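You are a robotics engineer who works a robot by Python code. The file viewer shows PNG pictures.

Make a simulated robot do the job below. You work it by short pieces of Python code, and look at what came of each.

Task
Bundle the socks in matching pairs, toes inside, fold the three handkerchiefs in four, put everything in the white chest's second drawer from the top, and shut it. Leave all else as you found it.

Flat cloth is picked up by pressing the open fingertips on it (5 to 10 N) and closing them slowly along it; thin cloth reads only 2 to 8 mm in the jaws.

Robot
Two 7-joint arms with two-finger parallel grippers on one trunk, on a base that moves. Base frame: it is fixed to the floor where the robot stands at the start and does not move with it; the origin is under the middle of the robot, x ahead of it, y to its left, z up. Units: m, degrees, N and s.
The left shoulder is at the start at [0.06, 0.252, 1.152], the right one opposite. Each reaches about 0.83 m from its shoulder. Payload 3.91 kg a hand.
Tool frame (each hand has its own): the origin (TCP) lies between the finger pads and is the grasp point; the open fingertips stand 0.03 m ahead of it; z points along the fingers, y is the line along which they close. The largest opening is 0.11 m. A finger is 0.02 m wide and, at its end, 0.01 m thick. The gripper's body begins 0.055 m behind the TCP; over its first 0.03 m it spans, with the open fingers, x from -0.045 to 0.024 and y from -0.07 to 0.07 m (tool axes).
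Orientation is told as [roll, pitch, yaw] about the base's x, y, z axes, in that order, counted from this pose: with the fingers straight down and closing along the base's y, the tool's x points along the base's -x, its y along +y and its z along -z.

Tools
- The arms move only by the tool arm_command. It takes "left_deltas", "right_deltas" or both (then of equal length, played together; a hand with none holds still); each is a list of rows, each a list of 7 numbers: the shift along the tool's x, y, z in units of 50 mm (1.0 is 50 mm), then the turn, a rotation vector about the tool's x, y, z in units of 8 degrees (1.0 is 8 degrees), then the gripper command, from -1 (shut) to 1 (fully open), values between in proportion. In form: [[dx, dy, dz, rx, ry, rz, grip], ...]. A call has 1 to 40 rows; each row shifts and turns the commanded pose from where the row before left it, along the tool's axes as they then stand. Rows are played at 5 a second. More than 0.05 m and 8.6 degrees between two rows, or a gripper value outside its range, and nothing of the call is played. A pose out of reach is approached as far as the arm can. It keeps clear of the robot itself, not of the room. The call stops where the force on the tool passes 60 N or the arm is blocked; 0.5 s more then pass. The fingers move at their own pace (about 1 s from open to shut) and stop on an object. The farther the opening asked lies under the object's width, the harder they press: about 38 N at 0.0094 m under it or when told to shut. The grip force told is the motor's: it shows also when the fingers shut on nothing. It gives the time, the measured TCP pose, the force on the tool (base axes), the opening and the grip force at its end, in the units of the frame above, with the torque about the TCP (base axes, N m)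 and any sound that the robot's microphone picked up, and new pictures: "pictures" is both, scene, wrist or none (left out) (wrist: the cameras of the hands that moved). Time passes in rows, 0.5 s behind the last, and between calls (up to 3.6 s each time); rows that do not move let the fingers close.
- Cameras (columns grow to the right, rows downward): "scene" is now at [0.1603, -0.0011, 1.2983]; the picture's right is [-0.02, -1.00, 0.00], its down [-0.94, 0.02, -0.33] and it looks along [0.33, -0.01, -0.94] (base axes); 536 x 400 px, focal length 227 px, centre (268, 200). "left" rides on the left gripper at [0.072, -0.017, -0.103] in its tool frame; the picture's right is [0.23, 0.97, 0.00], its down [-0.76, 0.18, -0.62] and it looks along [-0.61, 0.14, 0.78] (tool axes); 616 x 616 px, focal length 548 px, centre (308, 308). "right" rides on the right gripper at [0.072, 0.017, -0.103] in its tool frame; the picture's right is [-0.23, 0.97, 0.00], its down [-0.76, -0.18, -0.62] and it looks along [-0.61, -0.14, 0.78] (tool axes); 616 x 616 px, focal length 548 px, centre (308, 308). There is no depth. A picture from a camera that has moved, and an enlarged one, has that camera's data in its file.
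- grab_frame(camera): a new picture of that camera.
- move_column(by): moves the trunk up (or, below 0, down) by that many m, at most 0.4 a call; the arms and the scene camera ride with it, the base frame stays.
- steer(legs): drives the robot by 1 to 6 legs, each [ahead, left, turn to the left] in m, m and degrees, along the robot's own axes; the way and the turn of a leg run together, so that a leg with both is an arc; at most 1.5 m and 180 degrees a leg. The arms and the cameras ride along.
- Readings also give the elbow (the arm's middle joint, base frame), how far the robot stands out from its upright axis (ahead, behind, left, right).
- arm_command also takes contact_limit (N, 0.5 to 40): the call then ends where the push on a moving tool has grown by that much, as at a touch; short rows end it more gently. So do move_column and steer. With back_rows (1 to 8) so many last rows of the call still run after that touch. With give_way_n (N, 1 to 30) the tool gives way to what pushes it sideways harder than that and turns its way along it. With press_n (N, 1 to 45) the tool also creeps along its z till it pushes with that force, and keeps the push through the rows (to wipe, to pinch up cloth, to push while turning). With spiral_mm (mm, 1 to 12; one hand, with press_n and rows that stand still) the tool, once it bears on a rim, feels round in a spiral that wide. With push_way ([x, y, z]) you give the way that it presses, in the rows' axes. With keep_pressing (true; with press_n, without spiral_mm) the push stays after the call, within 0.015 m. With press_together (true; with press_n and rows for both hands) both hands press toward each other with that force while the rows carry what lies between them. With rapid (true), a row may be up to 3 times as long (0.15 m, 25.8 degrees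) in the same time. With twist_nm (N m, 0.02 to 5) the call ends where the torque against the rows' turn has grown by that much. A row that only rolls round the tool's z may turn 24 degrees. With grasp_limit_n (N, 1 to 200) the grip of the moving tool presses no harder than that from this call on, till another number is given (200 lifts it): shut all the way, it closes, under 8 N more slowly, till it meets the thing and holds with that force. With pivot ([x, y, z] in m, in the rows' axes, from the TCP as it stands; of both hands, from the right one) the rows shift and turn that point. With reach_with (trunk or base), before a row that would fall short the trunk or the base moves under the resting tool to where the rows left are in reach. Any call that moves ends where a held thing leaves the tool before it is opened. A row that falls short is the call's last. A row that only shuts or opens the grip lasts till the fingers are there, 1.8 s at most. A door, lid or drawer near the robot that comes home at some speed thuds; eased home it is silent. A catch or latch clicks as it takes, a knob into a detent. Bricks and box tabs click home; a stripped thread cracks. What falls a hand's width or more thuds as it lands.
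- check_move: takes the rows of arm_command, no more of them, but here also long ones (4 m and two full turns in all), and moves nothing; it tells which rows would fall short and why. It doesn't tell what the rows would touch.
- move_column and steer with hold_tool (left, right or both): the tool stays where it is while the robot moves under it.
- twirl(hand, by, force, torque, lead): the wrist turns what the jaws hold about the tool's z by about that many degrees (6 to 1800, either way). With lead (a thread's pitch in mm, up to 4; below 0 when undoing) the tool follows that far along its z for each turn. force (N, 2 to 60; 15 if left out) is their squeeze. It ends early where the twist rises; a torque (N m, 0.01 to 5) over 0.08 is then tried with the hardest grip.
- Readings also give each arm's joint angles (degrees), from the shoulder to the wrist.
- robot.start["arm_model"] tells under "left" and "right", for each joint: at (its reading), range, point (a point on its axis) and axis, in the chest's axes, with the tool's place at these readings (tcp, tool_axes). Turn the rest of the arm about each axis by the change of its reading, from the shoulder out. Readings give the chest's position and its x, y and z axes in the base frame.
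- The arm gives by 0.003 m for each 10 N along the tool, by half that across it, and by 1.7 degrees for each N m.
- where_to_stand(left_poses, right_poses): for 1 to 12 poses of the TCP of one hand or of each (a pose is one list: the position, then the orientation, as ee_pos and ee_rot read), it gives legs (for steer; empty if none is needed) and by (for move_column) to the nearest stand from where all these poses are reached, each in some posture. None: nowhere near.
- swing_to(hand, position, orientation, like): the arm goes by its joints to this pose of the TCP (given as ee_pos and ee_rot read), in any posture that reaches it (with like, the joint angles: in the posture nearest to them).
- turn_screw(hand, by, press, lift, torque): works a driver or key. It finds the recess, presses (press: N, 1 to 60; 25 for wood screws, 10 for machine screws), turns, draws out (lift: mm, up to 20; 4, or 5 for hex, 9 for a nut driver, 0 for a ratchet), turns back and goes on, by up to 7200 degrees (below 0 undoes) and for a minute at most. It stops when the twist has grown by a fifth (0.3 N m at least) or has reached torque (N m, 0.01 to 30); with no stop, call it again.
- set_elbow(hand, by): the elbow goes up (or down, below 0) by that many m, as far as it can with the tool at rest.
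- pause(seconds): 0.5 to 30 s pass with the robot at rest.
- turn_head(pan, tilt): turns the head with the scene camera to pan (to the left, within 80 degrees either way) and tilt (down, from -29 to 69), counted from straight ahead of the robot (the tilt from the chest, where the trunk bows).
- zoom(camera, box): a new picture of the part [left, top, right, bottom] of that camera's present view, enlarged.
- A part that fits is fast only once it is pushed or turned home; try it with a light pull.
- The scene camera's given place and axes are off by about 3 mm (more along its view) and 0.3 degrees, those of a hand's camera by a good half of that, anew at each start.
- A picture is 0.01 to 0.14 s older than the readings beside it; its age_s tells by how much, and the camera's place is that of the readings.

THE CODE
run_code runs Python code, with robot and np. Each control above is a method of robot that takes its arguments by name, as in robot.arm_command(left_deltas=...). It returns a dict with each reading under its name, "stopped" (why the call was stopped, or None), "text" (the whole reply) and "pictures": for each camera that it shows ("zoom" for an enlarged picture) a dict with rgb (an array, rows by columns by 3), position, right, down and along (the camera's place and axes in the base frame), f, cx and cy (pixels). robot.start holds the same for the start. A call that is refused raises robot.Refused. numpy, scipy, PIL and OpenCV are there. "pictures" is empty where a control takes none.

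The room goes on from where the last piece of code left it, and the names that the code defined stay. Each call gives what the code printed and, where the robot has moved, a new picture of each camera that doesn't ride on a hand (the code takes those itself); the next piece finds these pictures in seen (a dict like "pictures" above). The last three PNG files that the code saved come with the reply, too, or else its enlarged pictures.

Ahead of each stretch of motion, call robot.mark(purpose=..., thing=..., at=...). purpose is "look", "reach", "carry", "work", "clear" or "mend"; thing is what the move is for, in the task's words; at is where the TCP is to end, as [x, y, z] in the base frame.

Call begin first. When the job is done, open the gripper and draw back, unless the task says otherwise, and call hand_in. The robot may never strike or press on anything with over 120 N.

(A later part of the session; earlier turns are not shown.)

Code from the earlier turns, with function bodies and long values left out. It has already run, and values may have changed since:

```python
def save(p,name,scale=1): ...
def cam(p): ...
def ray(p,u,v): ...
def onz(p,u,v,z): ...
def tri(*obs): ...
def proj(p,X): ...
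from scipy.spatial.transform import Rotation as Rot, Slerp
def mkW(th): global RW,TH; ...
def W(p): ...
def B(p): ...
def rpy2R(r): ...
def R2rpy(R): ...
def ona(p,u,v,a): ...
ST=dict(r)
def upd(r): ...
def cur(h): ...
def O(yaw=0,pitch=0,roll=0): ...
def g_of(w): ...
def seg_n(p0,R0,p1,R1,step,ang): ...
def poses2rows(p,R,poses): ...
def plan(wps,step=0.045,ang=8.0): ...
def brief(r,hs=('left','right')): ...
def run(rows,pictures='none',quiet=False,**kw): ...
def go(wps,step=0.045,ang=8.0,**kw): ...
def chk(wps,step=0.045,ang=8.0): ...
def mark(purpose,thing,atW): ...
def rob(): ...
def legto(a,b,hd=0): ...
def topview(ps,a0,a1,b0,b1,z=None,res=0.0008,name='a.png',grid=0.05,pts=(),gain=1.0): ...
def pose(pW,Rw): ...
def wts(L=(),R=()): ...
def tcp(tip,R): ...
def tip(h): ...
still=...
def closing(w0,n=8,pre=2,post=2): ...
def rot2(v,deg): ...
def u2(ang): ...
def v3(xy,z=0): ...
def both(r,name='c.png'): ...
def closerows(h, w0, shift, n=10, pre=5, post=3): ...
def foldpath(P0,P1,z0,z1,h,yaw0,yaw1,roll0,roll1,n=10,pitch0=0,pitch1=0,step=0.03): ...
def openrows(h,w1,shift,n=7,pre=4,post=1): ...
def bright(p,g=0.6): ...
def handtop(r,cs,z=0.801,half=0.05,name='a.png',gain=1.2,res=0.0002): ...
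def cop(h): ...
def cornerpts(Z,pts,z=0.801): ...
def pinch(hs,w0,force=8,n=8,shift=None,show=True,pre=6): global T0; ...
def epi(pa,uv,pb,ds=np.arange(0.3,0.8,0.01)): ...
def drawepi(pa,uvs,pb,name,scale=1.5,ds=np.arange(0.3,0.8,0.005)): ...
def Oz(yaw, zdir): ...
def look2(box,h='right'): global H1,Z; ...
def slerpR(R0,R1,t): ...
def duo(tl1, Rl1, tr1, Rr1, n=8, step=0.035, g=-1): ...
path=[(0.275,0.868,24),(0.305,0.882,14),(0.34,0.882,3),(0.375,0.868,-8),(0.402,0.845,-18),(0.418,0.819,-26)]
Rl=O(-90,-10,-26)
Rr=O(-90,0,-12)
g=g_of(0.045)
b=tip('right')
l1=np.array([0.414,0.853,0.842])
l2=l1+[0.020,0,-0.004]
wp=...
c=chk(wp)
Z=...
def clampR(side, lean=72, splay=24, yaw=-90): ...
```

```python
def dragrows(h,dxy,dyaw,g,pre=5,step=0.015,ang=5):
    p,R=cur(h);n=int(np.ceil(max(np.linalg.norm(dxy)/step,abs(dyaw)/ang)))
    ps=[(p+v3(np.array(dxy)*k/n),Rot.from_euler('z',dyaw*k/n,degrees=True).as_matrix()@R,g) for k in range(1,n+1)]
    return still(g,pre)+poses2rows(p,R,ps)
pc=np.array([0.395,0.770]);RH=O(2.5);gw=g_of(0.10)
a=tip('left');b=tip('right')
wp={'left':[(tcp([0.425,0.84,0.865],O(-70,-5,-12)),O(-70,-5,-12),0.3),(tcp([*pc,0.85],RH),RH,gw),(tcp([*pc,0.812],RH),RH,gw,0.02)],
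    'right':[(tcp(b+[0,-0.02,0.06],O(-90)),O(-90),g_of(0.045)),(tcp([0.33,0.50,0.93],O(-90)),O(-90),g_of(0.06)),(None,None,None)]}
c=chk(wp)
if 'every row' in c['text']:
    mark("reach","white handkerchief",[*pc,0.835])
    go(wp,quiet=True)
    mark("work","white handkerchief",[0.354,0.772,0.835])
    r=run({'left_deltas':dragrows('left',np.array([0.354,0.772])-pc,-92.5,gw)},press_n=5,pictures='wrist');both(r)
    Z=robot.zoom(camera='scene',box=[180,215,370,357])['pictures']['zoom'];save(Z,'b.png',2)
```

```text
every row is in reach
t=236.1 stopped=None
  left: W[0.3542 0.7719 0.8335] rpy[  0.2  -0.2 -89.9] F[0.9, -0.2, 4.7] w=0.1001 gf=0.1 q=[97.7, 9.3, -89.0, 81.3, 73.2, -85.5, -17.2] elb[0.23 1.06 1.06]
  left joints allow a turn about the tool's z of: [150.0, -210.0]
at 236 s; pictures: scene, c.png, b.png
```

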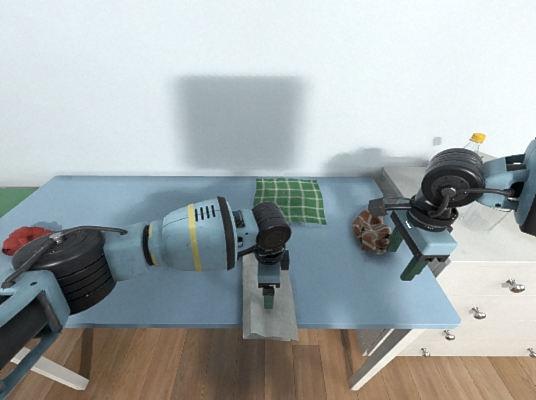

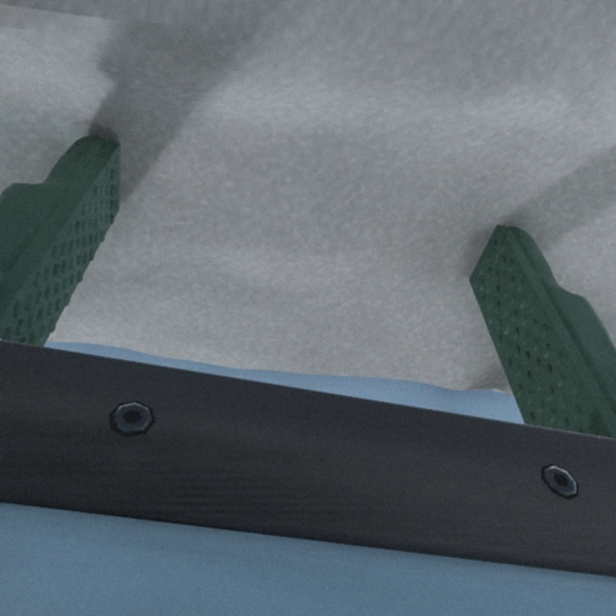

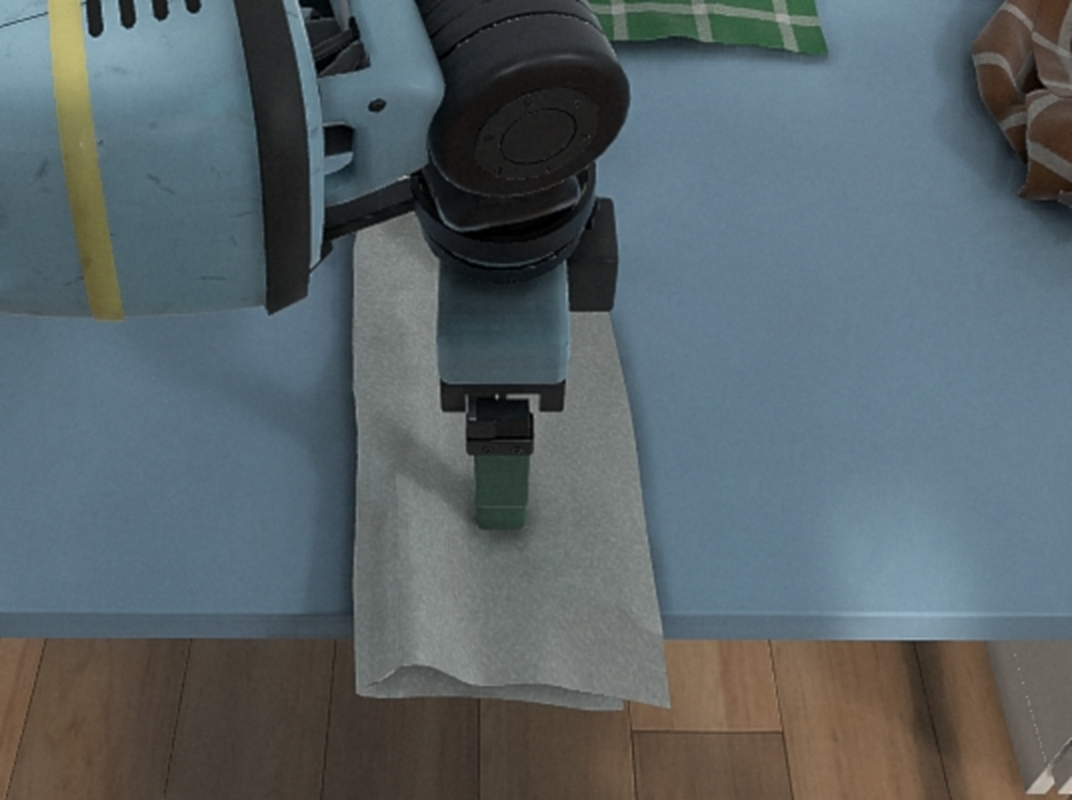

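```python
RC=clampR('left',80,20);g=g_of(0.05)
wp={'left':[(tcp([0.35,0.775,0.835],O(-90)),O(-90),gw,0.02),(tcp([0.30,0.83,0.875],clampR('left',30,8)),clampR('left',30,8),0.2),(tcp([0.235,0.875,0.845],clampR('left',62,16)),clampR('left',62,16),g),(tcp([0.238,0.87,0.805],RC),RC,g),(tcp([0.243,0.775,0.805],RC),RC,g,0.03)]}
c=chk(wp)
if 'every row' in c['text']:
    mark("reach","white handkerchief",[0.225,0.785,0.81])
    r=go(wp,pictures='wrist');both(r)
    Z=robot.zoom(camera='scene',box=[180,215,370,357])['pictures']['zoom'];save(Z,'b.png',2)
    topview([Z],0.20,0.52,0.66,0.90,name='a.png',res=0.0004,z=0.803,grid=0.02,gain=1.2)
```

```text
every row is in reach
t=240.2 stopped=None
  left: W[0.215  0.7854 0.8075] rpy[  80.3   -0.1 -109.9] F[0.5, 0.2, 0.6] w=0.0499 gf=0.1 q=[71.4, 21.5, -117.0, 117.4, -47.1, -90.9, 11.7] elb[0.14 1.13 0.92]
  left joints allow a turn about the tool's z of: [210.0, -200.0]
at 240 s; pictures: scene, c.png, b.png, a.png
```

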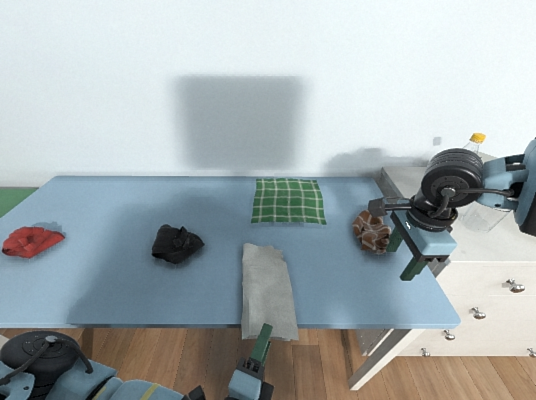

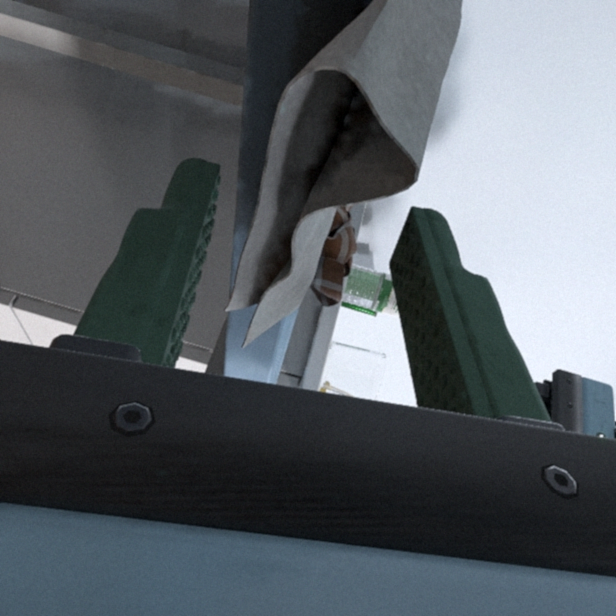

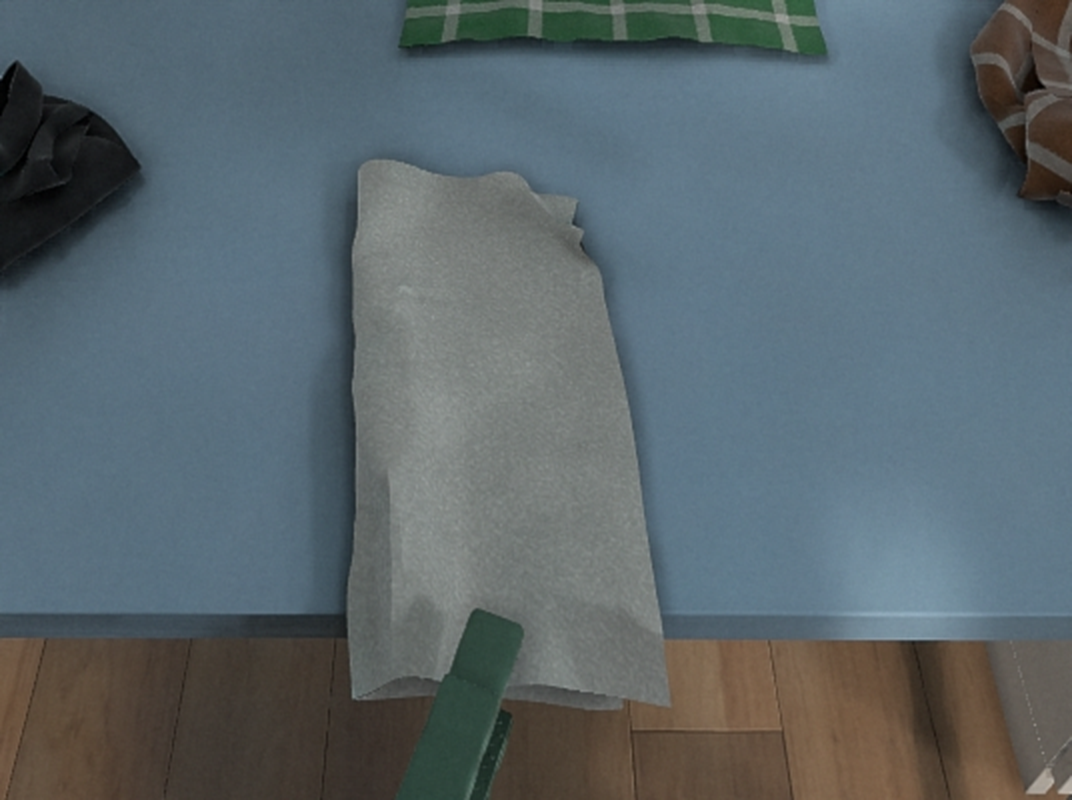

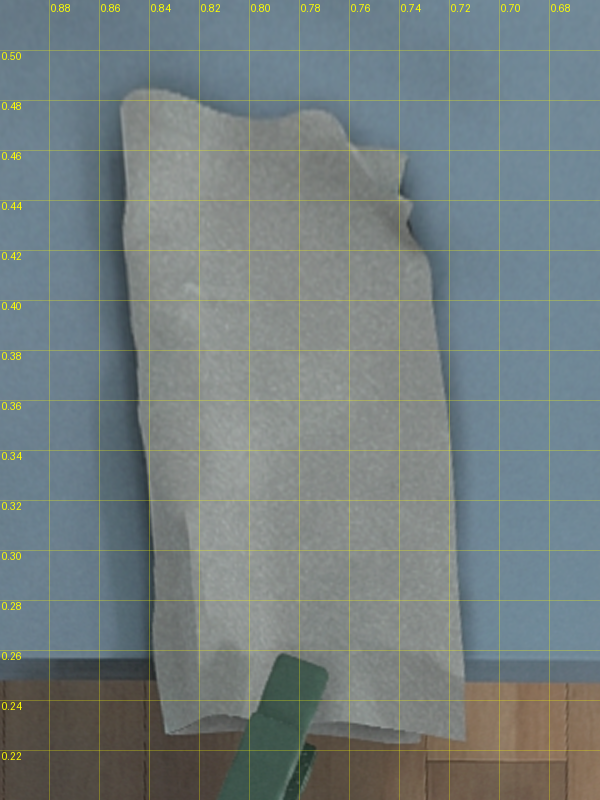

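```python
def flippath(t0,R0,t1,h,rot,axis_ang=90,n=12,step=0.025):
    out=[];ax=v3(u2(axis_ang));t0=np.array(t0,float);t1=np.array(t1,float)
    for k in range(1,n+1):
        t=k/n;s=0.6*(1-np.cos(np.pi*t))/2+0.4*t
        R=Rot.from_rotvec(ax*np.radians(rot*min(1,t*1.15))).as_matrix()@R0
        p=t0+(t1-t0)*s;p[2]+=h*np.sqrt(max(0,1-(2*s-1)**2))
        out.append((tcp(p,R),R,-1,step))
    return out
t0=np.array([0.253,0.773,0.805])
mark("work","white handkerchief",[0.45,0.795,0.85])
r=go({'left':[(tcp(t0,RC),RC,g_of(0.035),0.006),(None,None,-1),(None,None,-1)]},pictures='wrist');both(r,'a.png')
wp={'left':flippath(t0,RC,[0.450,0.785,0.823],0.075,90,91.5)}
c=chk(wp)
if 'every row' in c['text'] and ST['left_width']>0.001:
    r=go(wp,pictures='wrist');both(r)
    Z=robot.zoom(camera='scene',box=[200,210,340,315])['pictures']['zoom'];save(Z,'b.png',2)
```

```text
t=241.9 stopped=None
  left: W[0.2257 0.7827 0.8097] rpy[  80.1    0.4 -110.3] F[0.3, 0.2, 0.8] w=0.0022 gf=37.9 q=[72.4, 21.6, -116.0, 116.9, -45.7, -89.3, 11.3] elb[0.14 1.13 0.93]
  left_mean force: [0.22, 0.25, 0.83]
  right_mean force: [0.15, 0.39, -0.27]
  left joints allow a turn about the tool's z of: [210.0, -210.0]
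every row is in reach
t=246.9 stopped=None
  left: W[0.455  0.7961 0.8495] rpy[-10.3 -21.6 -88.4] F[0.1, 0.5, 0.6] w=0.0022 gf=38.0 q=[95.3, 6.6, -73.2, 48.6, 89.1, -81.5, -52.8] elb[0.23 1.04 1.05]
  left joints allow a turn about the tool's z of: [120.0, -220.0]
at 247 s; pictures: scene, a.png, c.png, b.png
```

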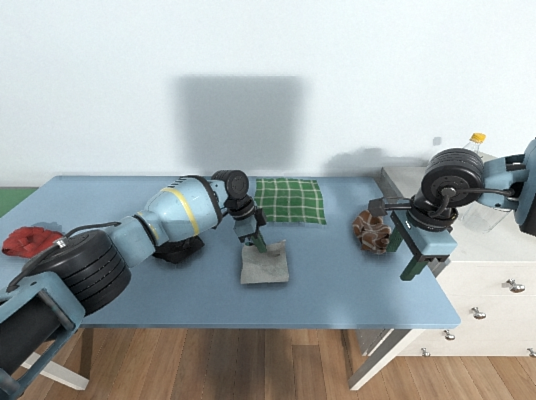

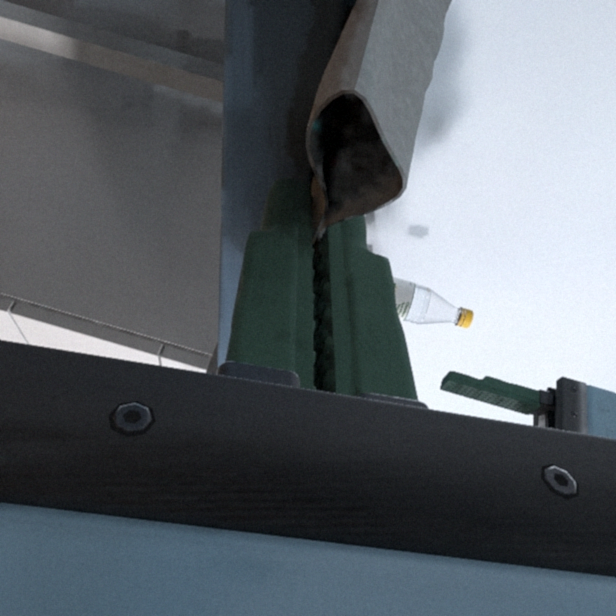

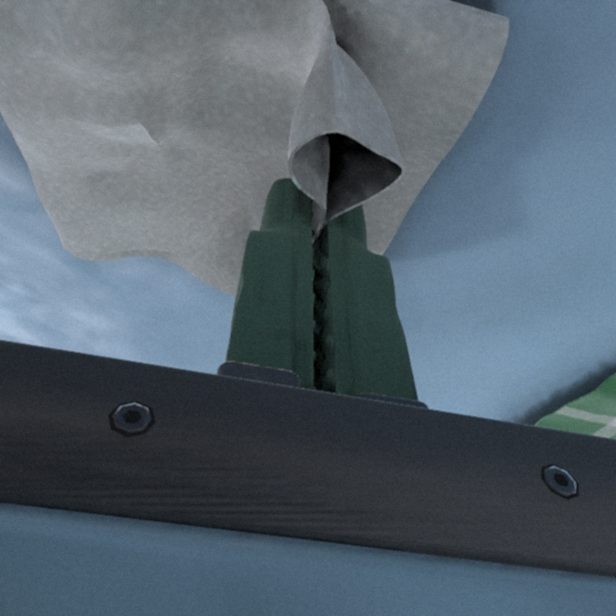

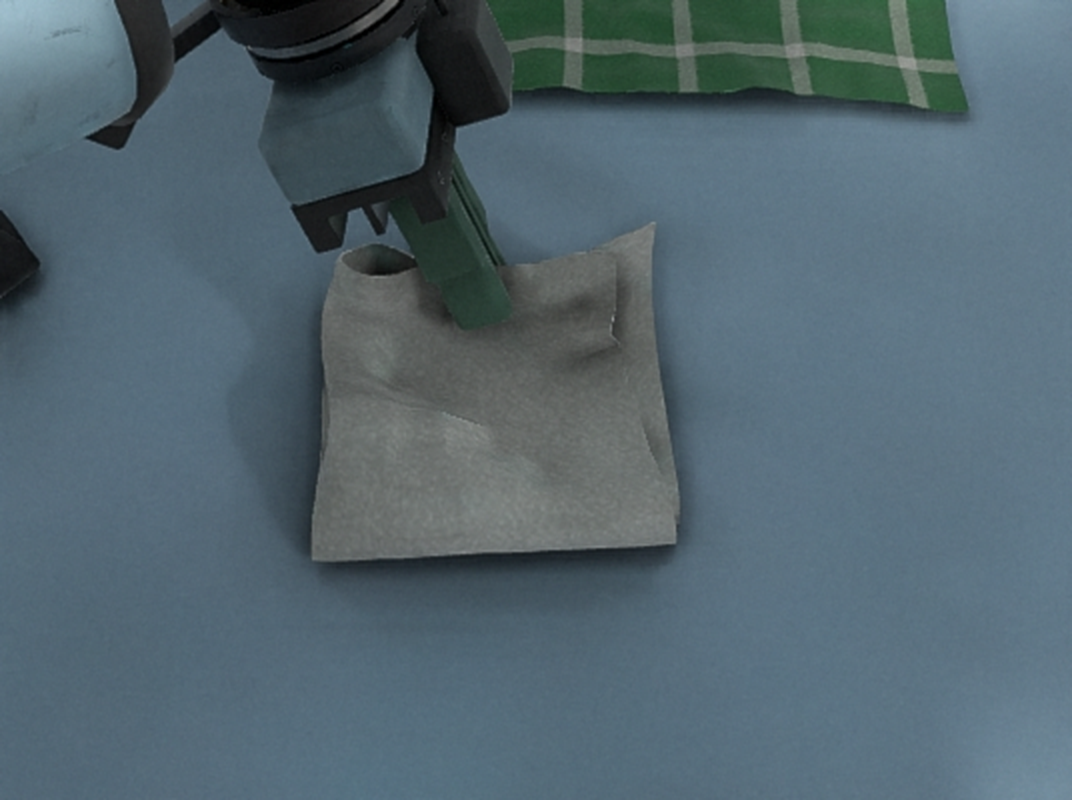

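```python
a=tip('left');g=g_of(0.04);R1=O(-89,-10,-4);RH=O(-88)
wp={'left':[(tcp(a+[0.019,0,0.001],R1),R1,g,0.005),(tcp([0.505,0.786,0.817],RH),RH,g,0.01),(tcp([0.50,0.79,0.85],RH),RH,g,0.025),(tcp([0.42,0.788,0.86],RH),RH,g)]}
c=chk(wp)
if 'every row' in c['text']:
    mark("clear","white handkerchief",[0.42,0.788,0.89])
    r=go(wp,pictures='wrist');both(r)
    Z=robot.zoom(camera='scene',box=[200,210,340,315])['pictures']['zoom'];save(Z,'b.png',2)
    topview([r['pictures']['left']],0.31,0.51,0.68,0.88,name='a.png',res=0.0003,z=0.81,grid=0.02,gain=1.2)
```

```text
left hand would fall short: row 8 (row 8: the arm is stretched; short by 0.004 m and 1.0 degrees; another posture of the arm reaches the last pose; with reach_with the robot looks for a place from which the rows are in reach)
at 247 s; pictures: scene
```

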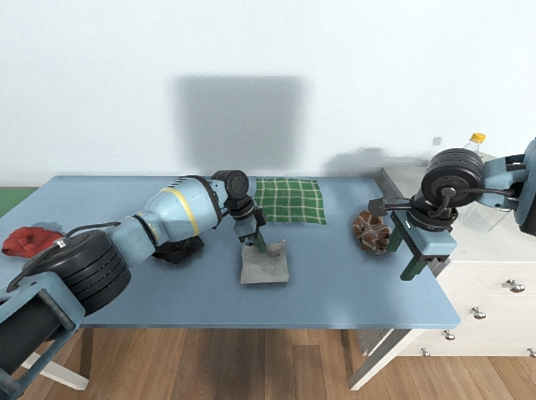

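```python
R2=O(-88,-6,8)
wp={'left':[(tcp(a+[0.019,0,0.001],R1),R1,g,0.005),(tcp([0.503,0.786,0.820],R2),R2,g,0.01),(tcp([0.495,0.79,0.85],R2),R2,g,0.025),(tcp([0.42,0.788,0.86],RH),RH,g)]}
c=chk(wp)
if 'every row' in c['text']:
    mark("clear","white handkerchief",[0.42,0.788,0.89])
    r=go(wp,pictures='wrist');both(r)
    Z=robot.zoom(camera='scene',box=[200,210,340,315])['pictures']['zoom'];save(Z,'b.png',2)
    topview([r['pictures']['left']],0.31,0.51,0.68,0.88,name='a.png',res=0.0003,z=0.81,grid=0.02,gain=1.2)
```

```text
every row is in reach
t=249.8 stopped=None
  left: W[0.4198 0.7885 0.8902] rpy[  0.2   0.2 -87.8] F[0.1, 0.0, 0.7] w=0.0402 gf=0.0 q=[104.3, 7.1, -86.1, 68.3, 78.8, -88.5, -26.6] elb[0.24 1.04 1.09]
  left joints allow a turn about the tool's z of: [140.0, -200.0]
at 250 s; pictures: scene, c.png, b.png, a.png
```

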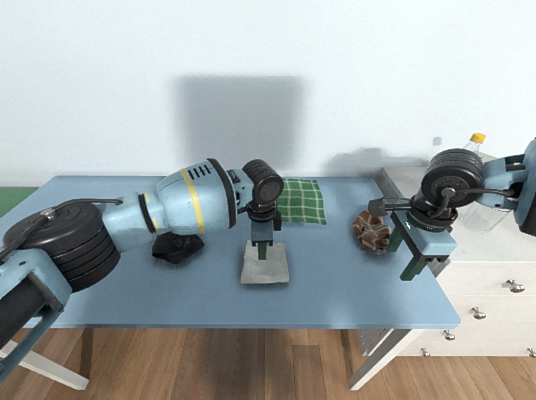

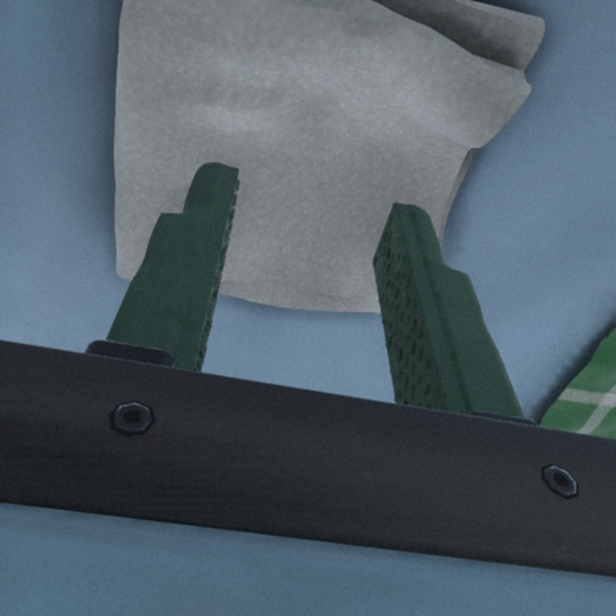

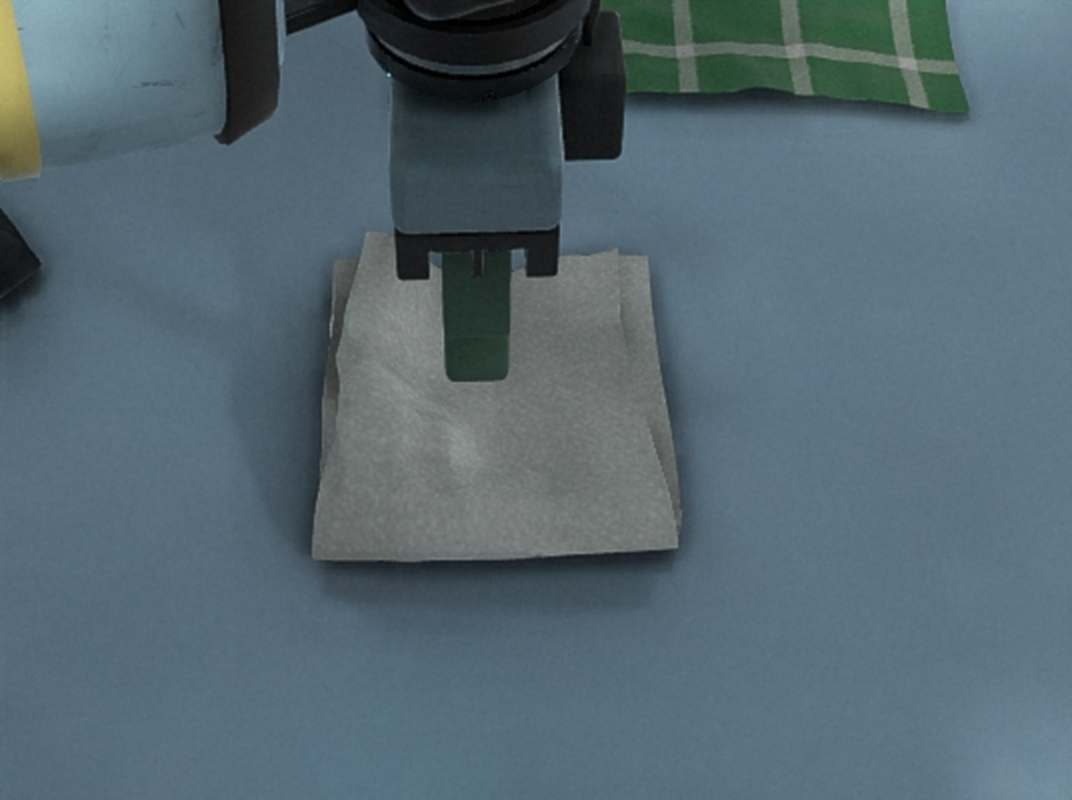

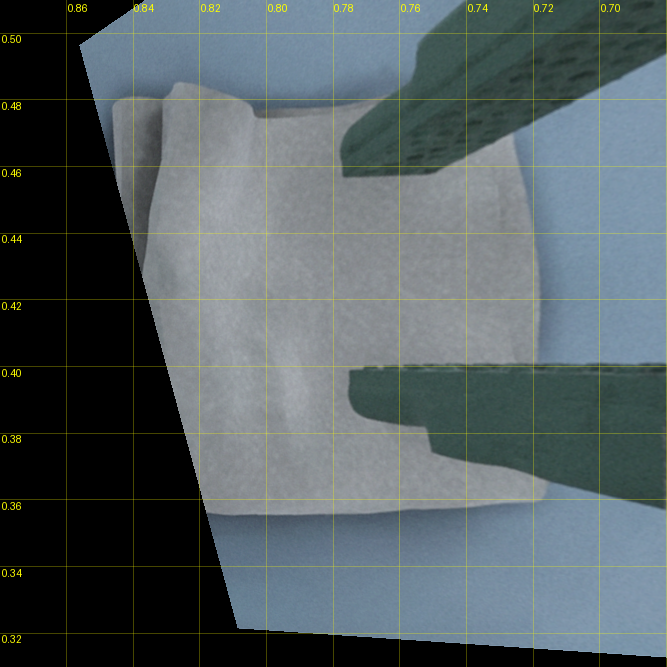

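```python
def drag2(h,pts,g,pre=6,step=0.02,ang=5):
    # pts: [(dxy,dyaw),...] from the present pose, piece by piece
    p,R=cur(h);ps=[];q=p.copy();Q=R
    for dxy,dy in pts:
        n=int(np.ceil(max(np.linalg.norm(dxy)/step,abs(dy)/ang)))
        ps+=[(q+v3(np.array(dxy)*k/n),Rot.from_euler('z',dy*k/n,degrees=True).as_matrix()@Q,g) for k in range(1,n+1)]
        q,Q,_=ps[-1]
    return still(g,pre)+poses2rows(p,R,ps)
pc=np.array([0.432,0.781]);RH=O(-88)
mark("carry","white handkerchief",[0.30,1.03,0.836])
go({'left':[(tcp([*pc,0.814],RH),RH,g,0.02)]},quiet=True)
r=run({'left_deltas':drag2('left',[((-0.09,0.07),-1),((-0.015,0.15),-1),((-0.027,0.03),0)],g)},press_n=5)
a=tip('left')
r=go({'left':[(tcp(a+[0,0,0.035],O(-90)),O(-90),g,0.02),(tcp([0.40,0.98,0.90],O(-60)),O(-60),gw)]})
Z=robot.zoom(camera='scene',box=[90,255,230,360])['pictures']['zoom'];save(Z,'b.png',2)
```

```text
t=255.7 stopped=None
  left: W[0.2994 1.03   0.8347] rpy[  0.2  -0.5 -90.2] F[0.8, -0.4, 4.5] w=0.0404 gf=0.3 q=[92.6, 53.4, -85.5, 113.0, 72.5, -82.2, -29.9] elb[0.12 1.28 1.07]
  left joints allow a turn about the tool's z of: [140.0, -220.0]
t=257.5 stopped=None
  left: W[0.3999 0.9799 0.9277] rpy[ -0.3   0.4 -59.8] F[0.0, -0.1, 0.6] w=0.1003 gf=0.0 q=[103.1, 37.0, -79.1, 91.6, 80.8, -94.3, -6.3] elb[0.2  1.21 1.1 ]
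  left joints allow a turn about the tool's z of: [160.0, -180.0]
at 258 s; pictures: scene, b.png
```

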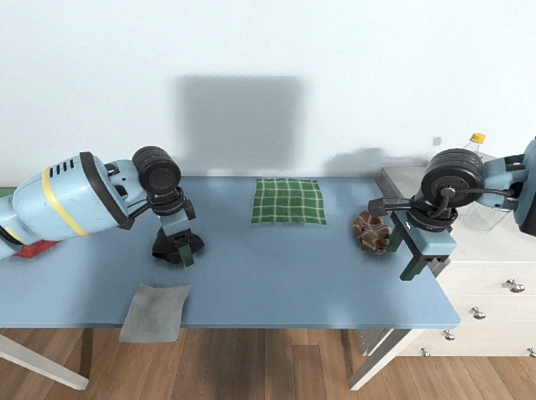

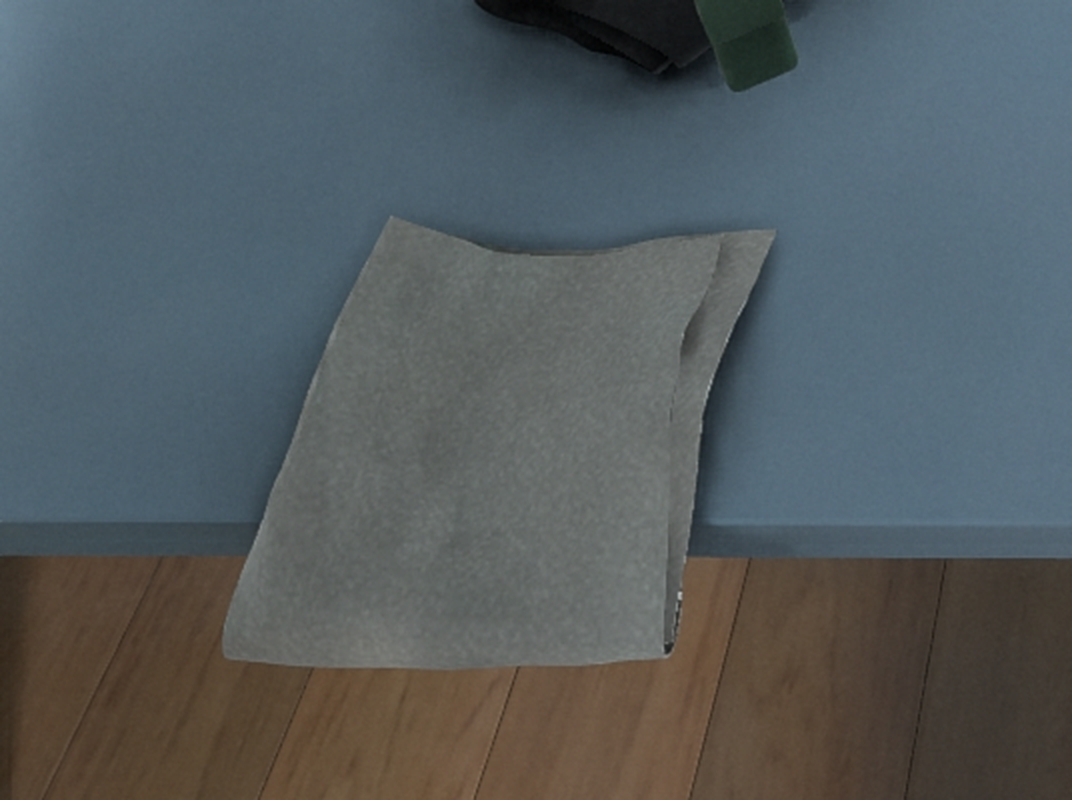

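```python
mark("reach","green handkerchief",[0.625,0.705,0.835])
RH=O(0,-8)
ps=pose(tcp([0.44,0.62,0.92],RH),RH)
try:
    r=upd(robot.swing_to(hand='right',position=ps[:3],orientation=ps[3:],like=[103,25,-80,80,82,-90,55]));brief(r,['right'])
    r=upd(robot.steer(legs=[legto(-0.04,0.76)]));print(rob())
    Q=r['pictures']['scene']
    topview([Q],0.45,0.86,0.50,0.92,name='a.png',res=0.0005,z=0.802,grid=0.02,gain=1.2)
except robot.Refused as e: print('refused',e)
```

```text
t=262.4 stopped=None
  right: W[0.4357 0.6196 0.9493] rpy[ 0.2 -7.9 -0.1] F[0.1, 0.0, -0.4] w=0.0585 gf=0.1 q=[105.2, 30.7, -78.4, 87.9, 74.8, -91.5, 55.4] elb[0.21 0.38 1.11]
(array([-0.037 ,  0.7608]), np.float64(-0.10000000000000142))
at 264 s; pictures: scene, a.png
```

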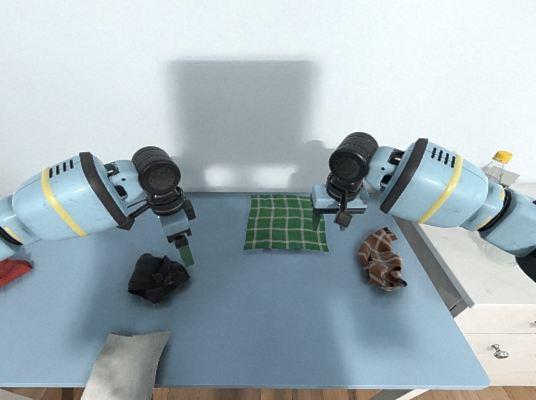

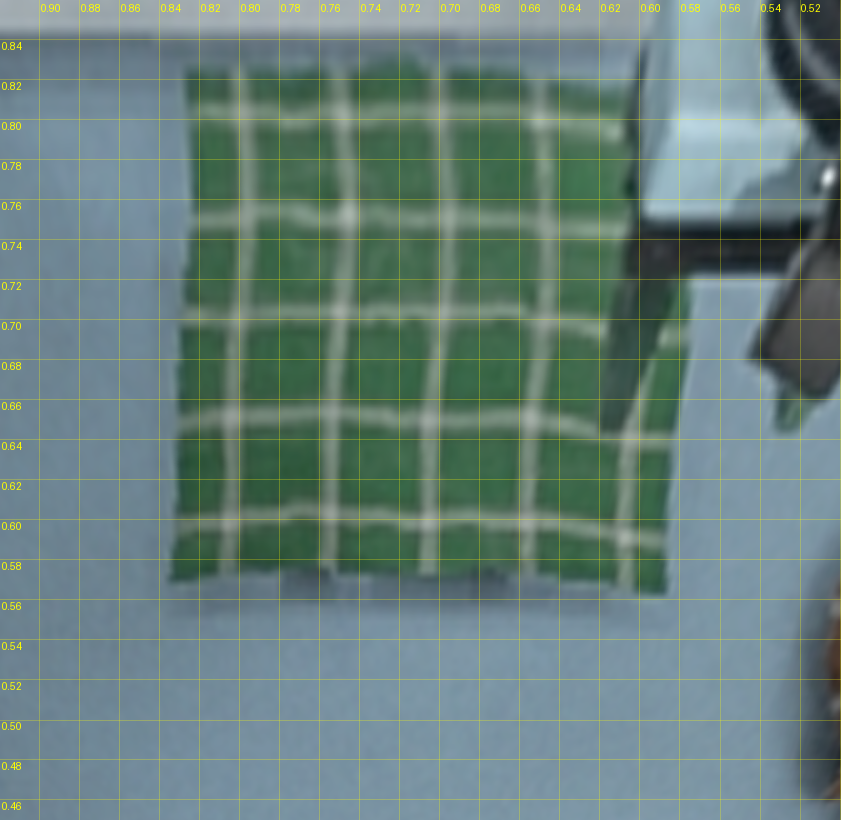

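```python
pc=np.array([0.622,0.704]);RH=O(-1.4,-7);gw=1.0
wp={'right':[(tcp([*pc,0.85],RH),RH,gw),(tcp([*pc,0.809],RH),RH,gw,0.02)]}
c=chk(wp)
if 'every row' in c['text']:
    go(wp,quiet=True)
    mark("work","green handkerchief",[0.284,0.72,0.83])
    r=run({'right_deltas':drag2('right',[((-0.338,0.016),1.4)],gw,step=0.022)},press_n=5,pictures='wrist');both(r)
```

```text
every row is in reach
t=270.9 stopped=None
  right: W[0.2837 0.7227 0.8309] rpy[-0.3 -7.5  0.1] F[2.7, 1.2, 13.2] w=0.11 gf=0.2 q=[81.2, 21.0, -86.4, 126.2, 51.4, -102.4, 99.6] elb[0.29 0.42 0.98]
  right joints allow a turn about the tool's z of: [80.0, -300.0]
at 271 s; pictures: scene, c.png
```

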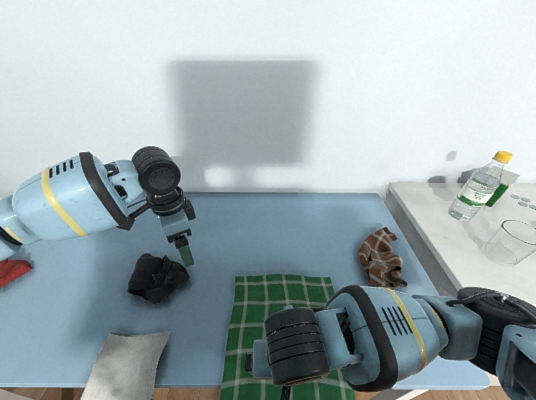

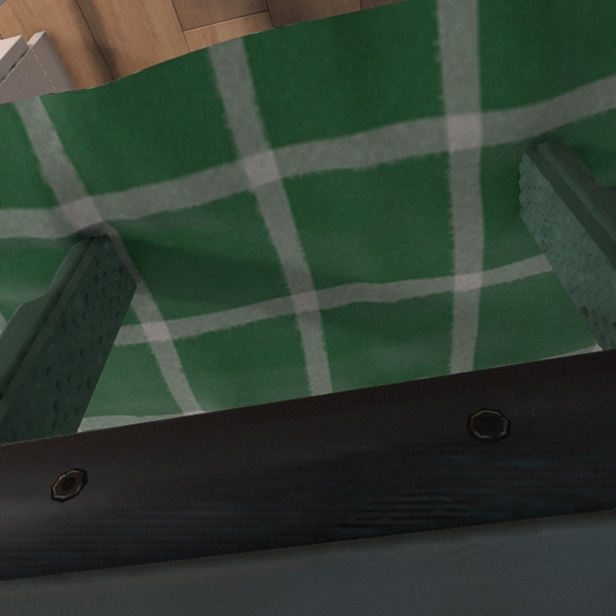

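```python
def clampR(side,lean=72,splay=24):
    if side=='left': return Rot.from_euler('z',-splay,degrees=True).as_matrix()@O(-90,0,lean)
    return Rot.from_euler('z',splay,degrees=True).as_matrix()@O(90,0,-lean)
b=tip('right');g=g_of(0.05)
wp={'right':[(tcp(b+[0,0,0.035],O(0,-7)),O(0,-7),gw,0.02),(tcp([0.37,0.54,0.90],clampR('right',25,5)),clampR('right',25,5),g)],
    'left':[(None,None,None),(tcp([0.38,0.98,0.90],clampR('left',25,5)),clampR('left',25,5),g)]}
c=chk(wp)
if 'every row' in c['text']:
    mark("reach","green handkerchief",[0.226,0.61,0.81])
    go(wp,quiet=True)
    r=upd(robot.steer(legs=[legto(-0.14,0.725)]));print(rob())
    Z=robot.zoom(camera='scene',box=[170,215,370,365])['pictures']['zoom'];save(Z,'b.png',2)
    topview([Z],0.19,0.52,0.55,0.90,name='a.png',res=0.0005,z=0.802,grid=0.02,gain=1.2)
```

```text
every row is in reach
(array([-0.1409,  0.7285]), np.float64(0.09999999999999787))
at 276 s; pictures: scene, b.png, a.png
```

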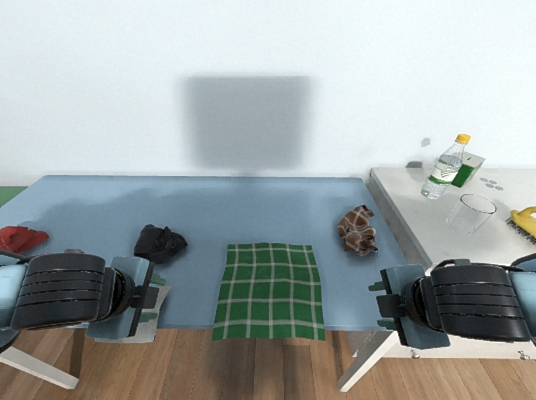

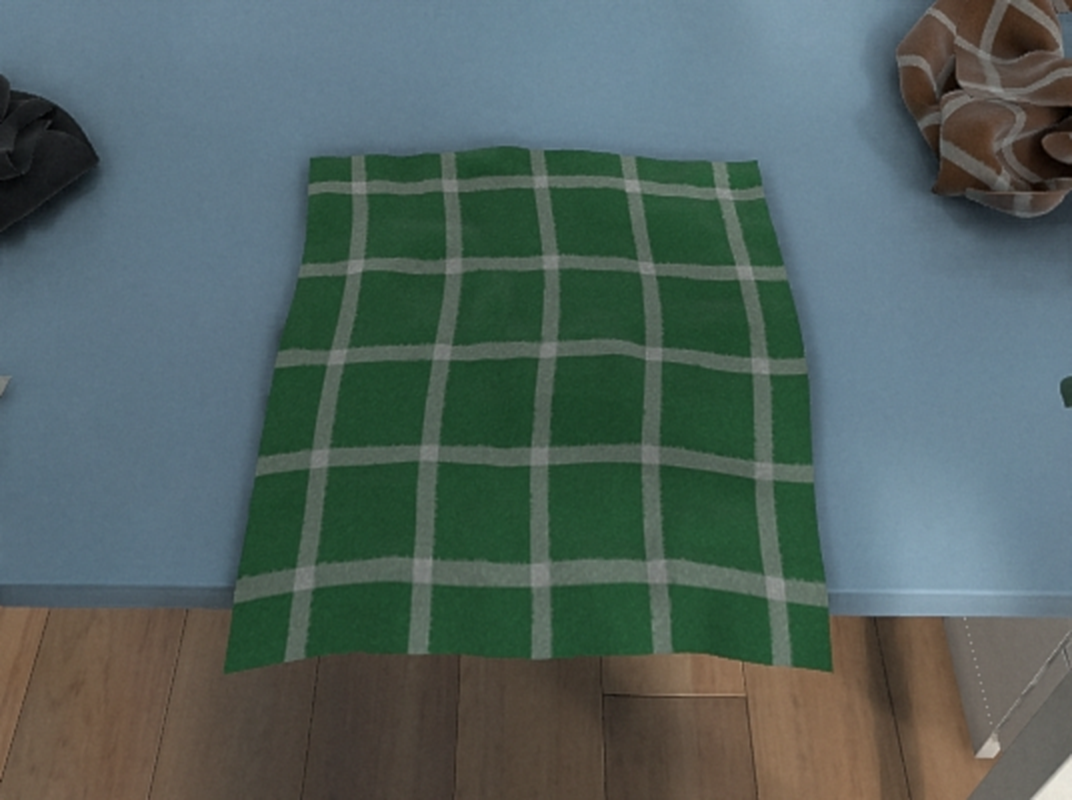

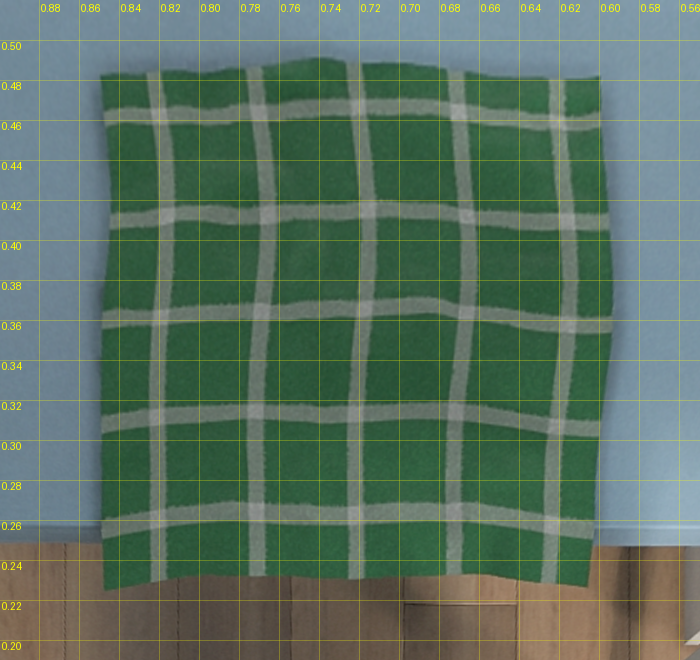

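```python
CL=clampR('left',80,20);CR=clampR('right',80,20)
wp={'left':[(tcp([0.228,0.888,0.85],clampR('left',60,16)),clampR('left',60,16),g),(tcp([0.236,0.88,0.806],CL),CL,g),(tcp([0.243,0.818,0.806],CL),CL,g,0.03)],
    'right':[(tcp([0.228,0.553,0.85],clampR('right',60,16)),clampR('right',60,16),g),(tcp([0.236,0.562,0.803],CR),CR,g),(tcp([0.243,0.625,0.803],CR),CR,g,0.03)]}
c=chk(wp)
if 'every row' in c['text']:
    r=go(wp,pictures='wrist');both(r)
    Z=robot.zoom(camera='scene',box=[180,265,360,400])['pictures']['zoom'];save(Z,'b.png',2)
```

```text
left hand would fall short: row 1, 2, 3, 4, 5, 6, 7, 8 (row 1: joint 4 at its end (1 is at the shoulder); short by 0.009 m and 3.0 degrees; another posture of the arm reaches the last pose; with reach_with the robot looks for a place from which the rows are in reach)
right hand would fall short: row 1, 2, 3, 4, 5, 6, 7, 8 (row 1: joint 4 at its end (1 is at the shoulder); short by 0.013 m and 6.0 degrees; another posture of the arm reaches the last pose; with reach_with the robot looks for a place from which the rows are in reach)
at 276 s; pictures: scene
```

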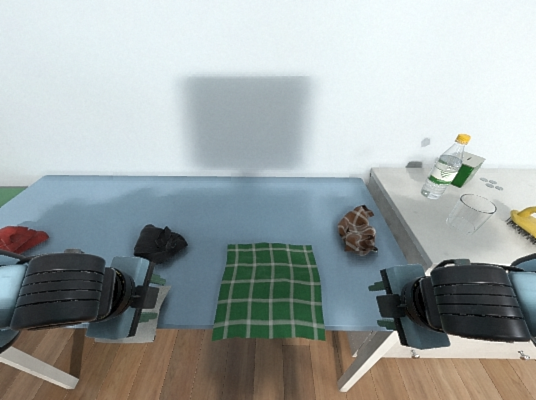

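```python
def cpath(side,bc,z,g,bout=0.06):
    s=1 if side=='left' else -1
    return [(tcp([0.325,bc+s*(bout-0.01),0.885],clampR(side,48,0)),clampR(side,48,0),g),(tcp([0.28,bc+s*(bout-0.005),0.855],clampR(side,74,5)),clampR(side,74,5),g),(tcp([0.236,bc+s*bout,0.832],clampR(side,80,14)),clampR(side,80,14),g),(tcp([0.236,bc+s*bout,z],clampR(side,80,20)),clampR(side,80,20),g),(tcp([0.243,bc,z],clampR(side,80,20)),clampR(side,80,20),g,0.03)]
wp={'left':cpath('left',0.818,0.806,g),'right':cpath('right',0.625,0.803,g)}
c=chk(wp)
if 'every row' in c['text']:
    r=go(wp,pictures='wrist');both(r)
    Z=robot.zoom(camera='scene',box=[180,265,360,400])['pictures']['zoom'];save(Z,'b.png',2)
```

```text
every row is in reach
t=279.4 stopped=None
  left: W[0.2145 0.8281 0.8113] rpy[  80.     0.  -109.9] F[0.2, 0.1, 0.7] w=0.0503 gf=0.1 q=[70.7, 39.9, -117.7, 126.0, -55.4, -82.9, 15.1] elb[0.1  1.17 0.96]
  right: W[0.2145 0.6145 0.8087] rpy[-80.1   0.  109.8] F[0.6, 0.0, -0.2] w=0.0503 gf=0.0 q=[72.3, 41.3, -120.3, 126.1, -56.2, -83.7, 17.4] elb[0.11 0.28 0.96]
  left joints allow a turn about the tool's z of: [200.0, -170.0]
  right joints allow a turn about the tool's z of: [170.0, -200.0]
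at 279 s; pictures: scene, c.png, b.png
```

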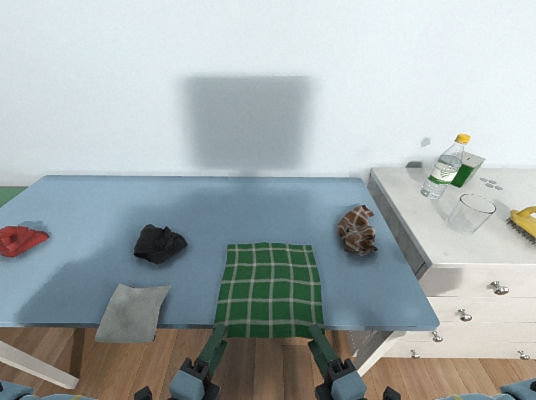

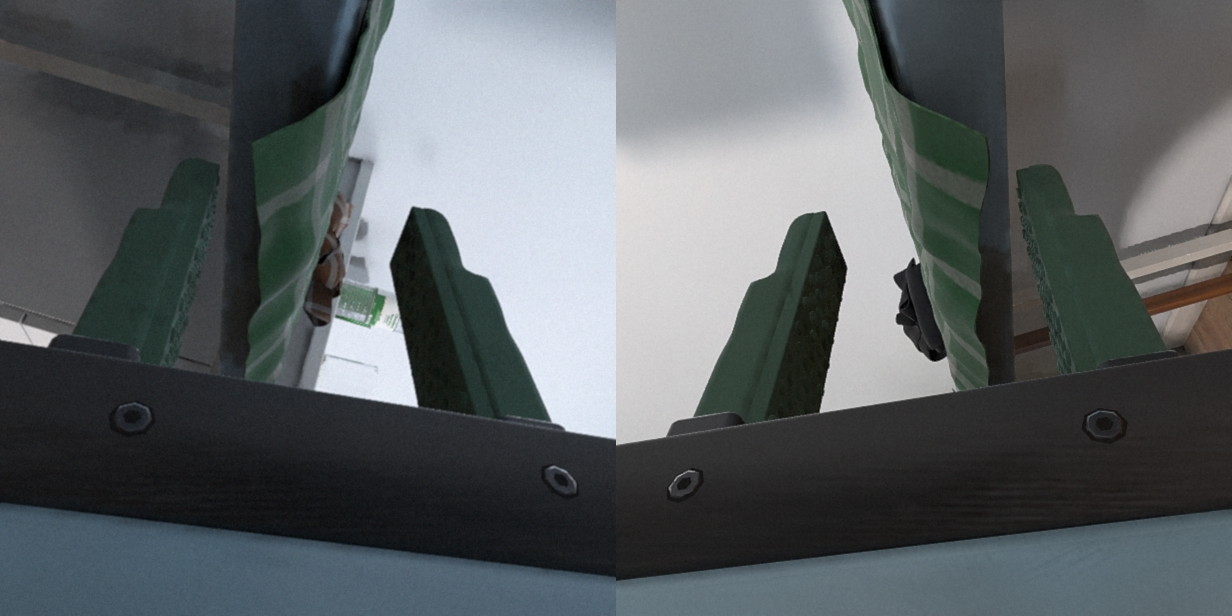

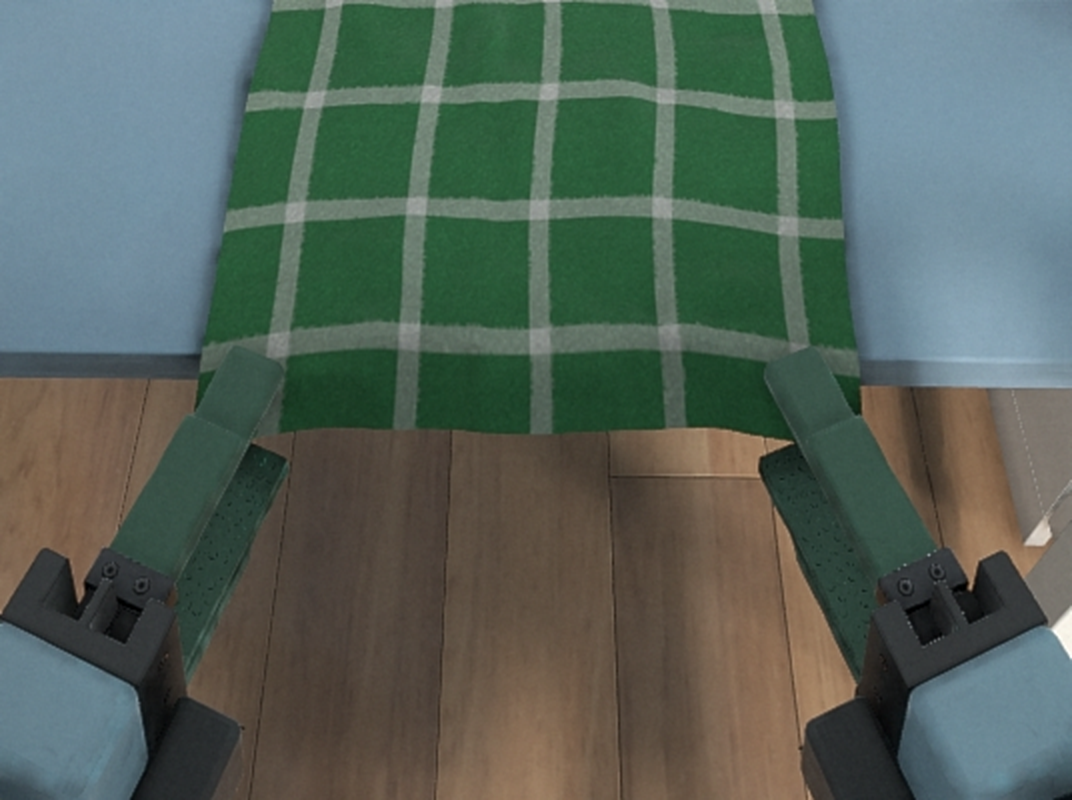

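```python
tl0=np.array([0.254,0.819,0.804]);tr0=np.array([0.254,0.624,0.801])
mark("work","green handkerchief",[0.47,0.83,0.85])
r=go({'left':[(tcp([0.243,0.819,0.801],CL),CL,g),(tcp([0.255,0.819,0.800],CL),CL,g,0.006),(tcp(tl0,CL),CL,-1,0.001),(None,None,-1)],
      'right':[(tcp([0.243,0.624,0.798],CR),CR,g),(tcp([0.255,0.624,0.797],CR),CR,g,0.006),(tcp(tr0,CR),CR,-1,0.001),(None,None,-1)]},pictures='wrist');both(r,'a.png')
Z=robot.zoom(camera='scene',box=[180,265,360,400])['pictures']['zoom'];save(Z,'b.png',2)
```

```text
t=282.4 stopped=None
  left: W[0.2267 0.8287 0.8092] rpy[  80.1   -0.1 -109.9] F[0.5, 0.2, 1.5] w=0.0016 gf=38.0 q=[71.9, 39.8, -117.5, 124.4, -54.3, -81.5, 16.5] elb[0.11 1.17 0.96]
  right: W[0.2268 0.6138 0.8061] rpy[-80.1  -0.1 110.2] F[-0.1, -0.2, -0.6] w=0.0018 gf=38.5 q=[73.0, 41.6, -119.4, 124.6, -55.3, -81.3, 18.5] elb[0.11 0.27 0.97]
  left joints allow a turn about the tool's z of: [200.0, -170.0]
  right joints allow a turn about the tool's z of: [170.0, -200.0]
at 282 s; pictures: scene, a.png, b.png
```

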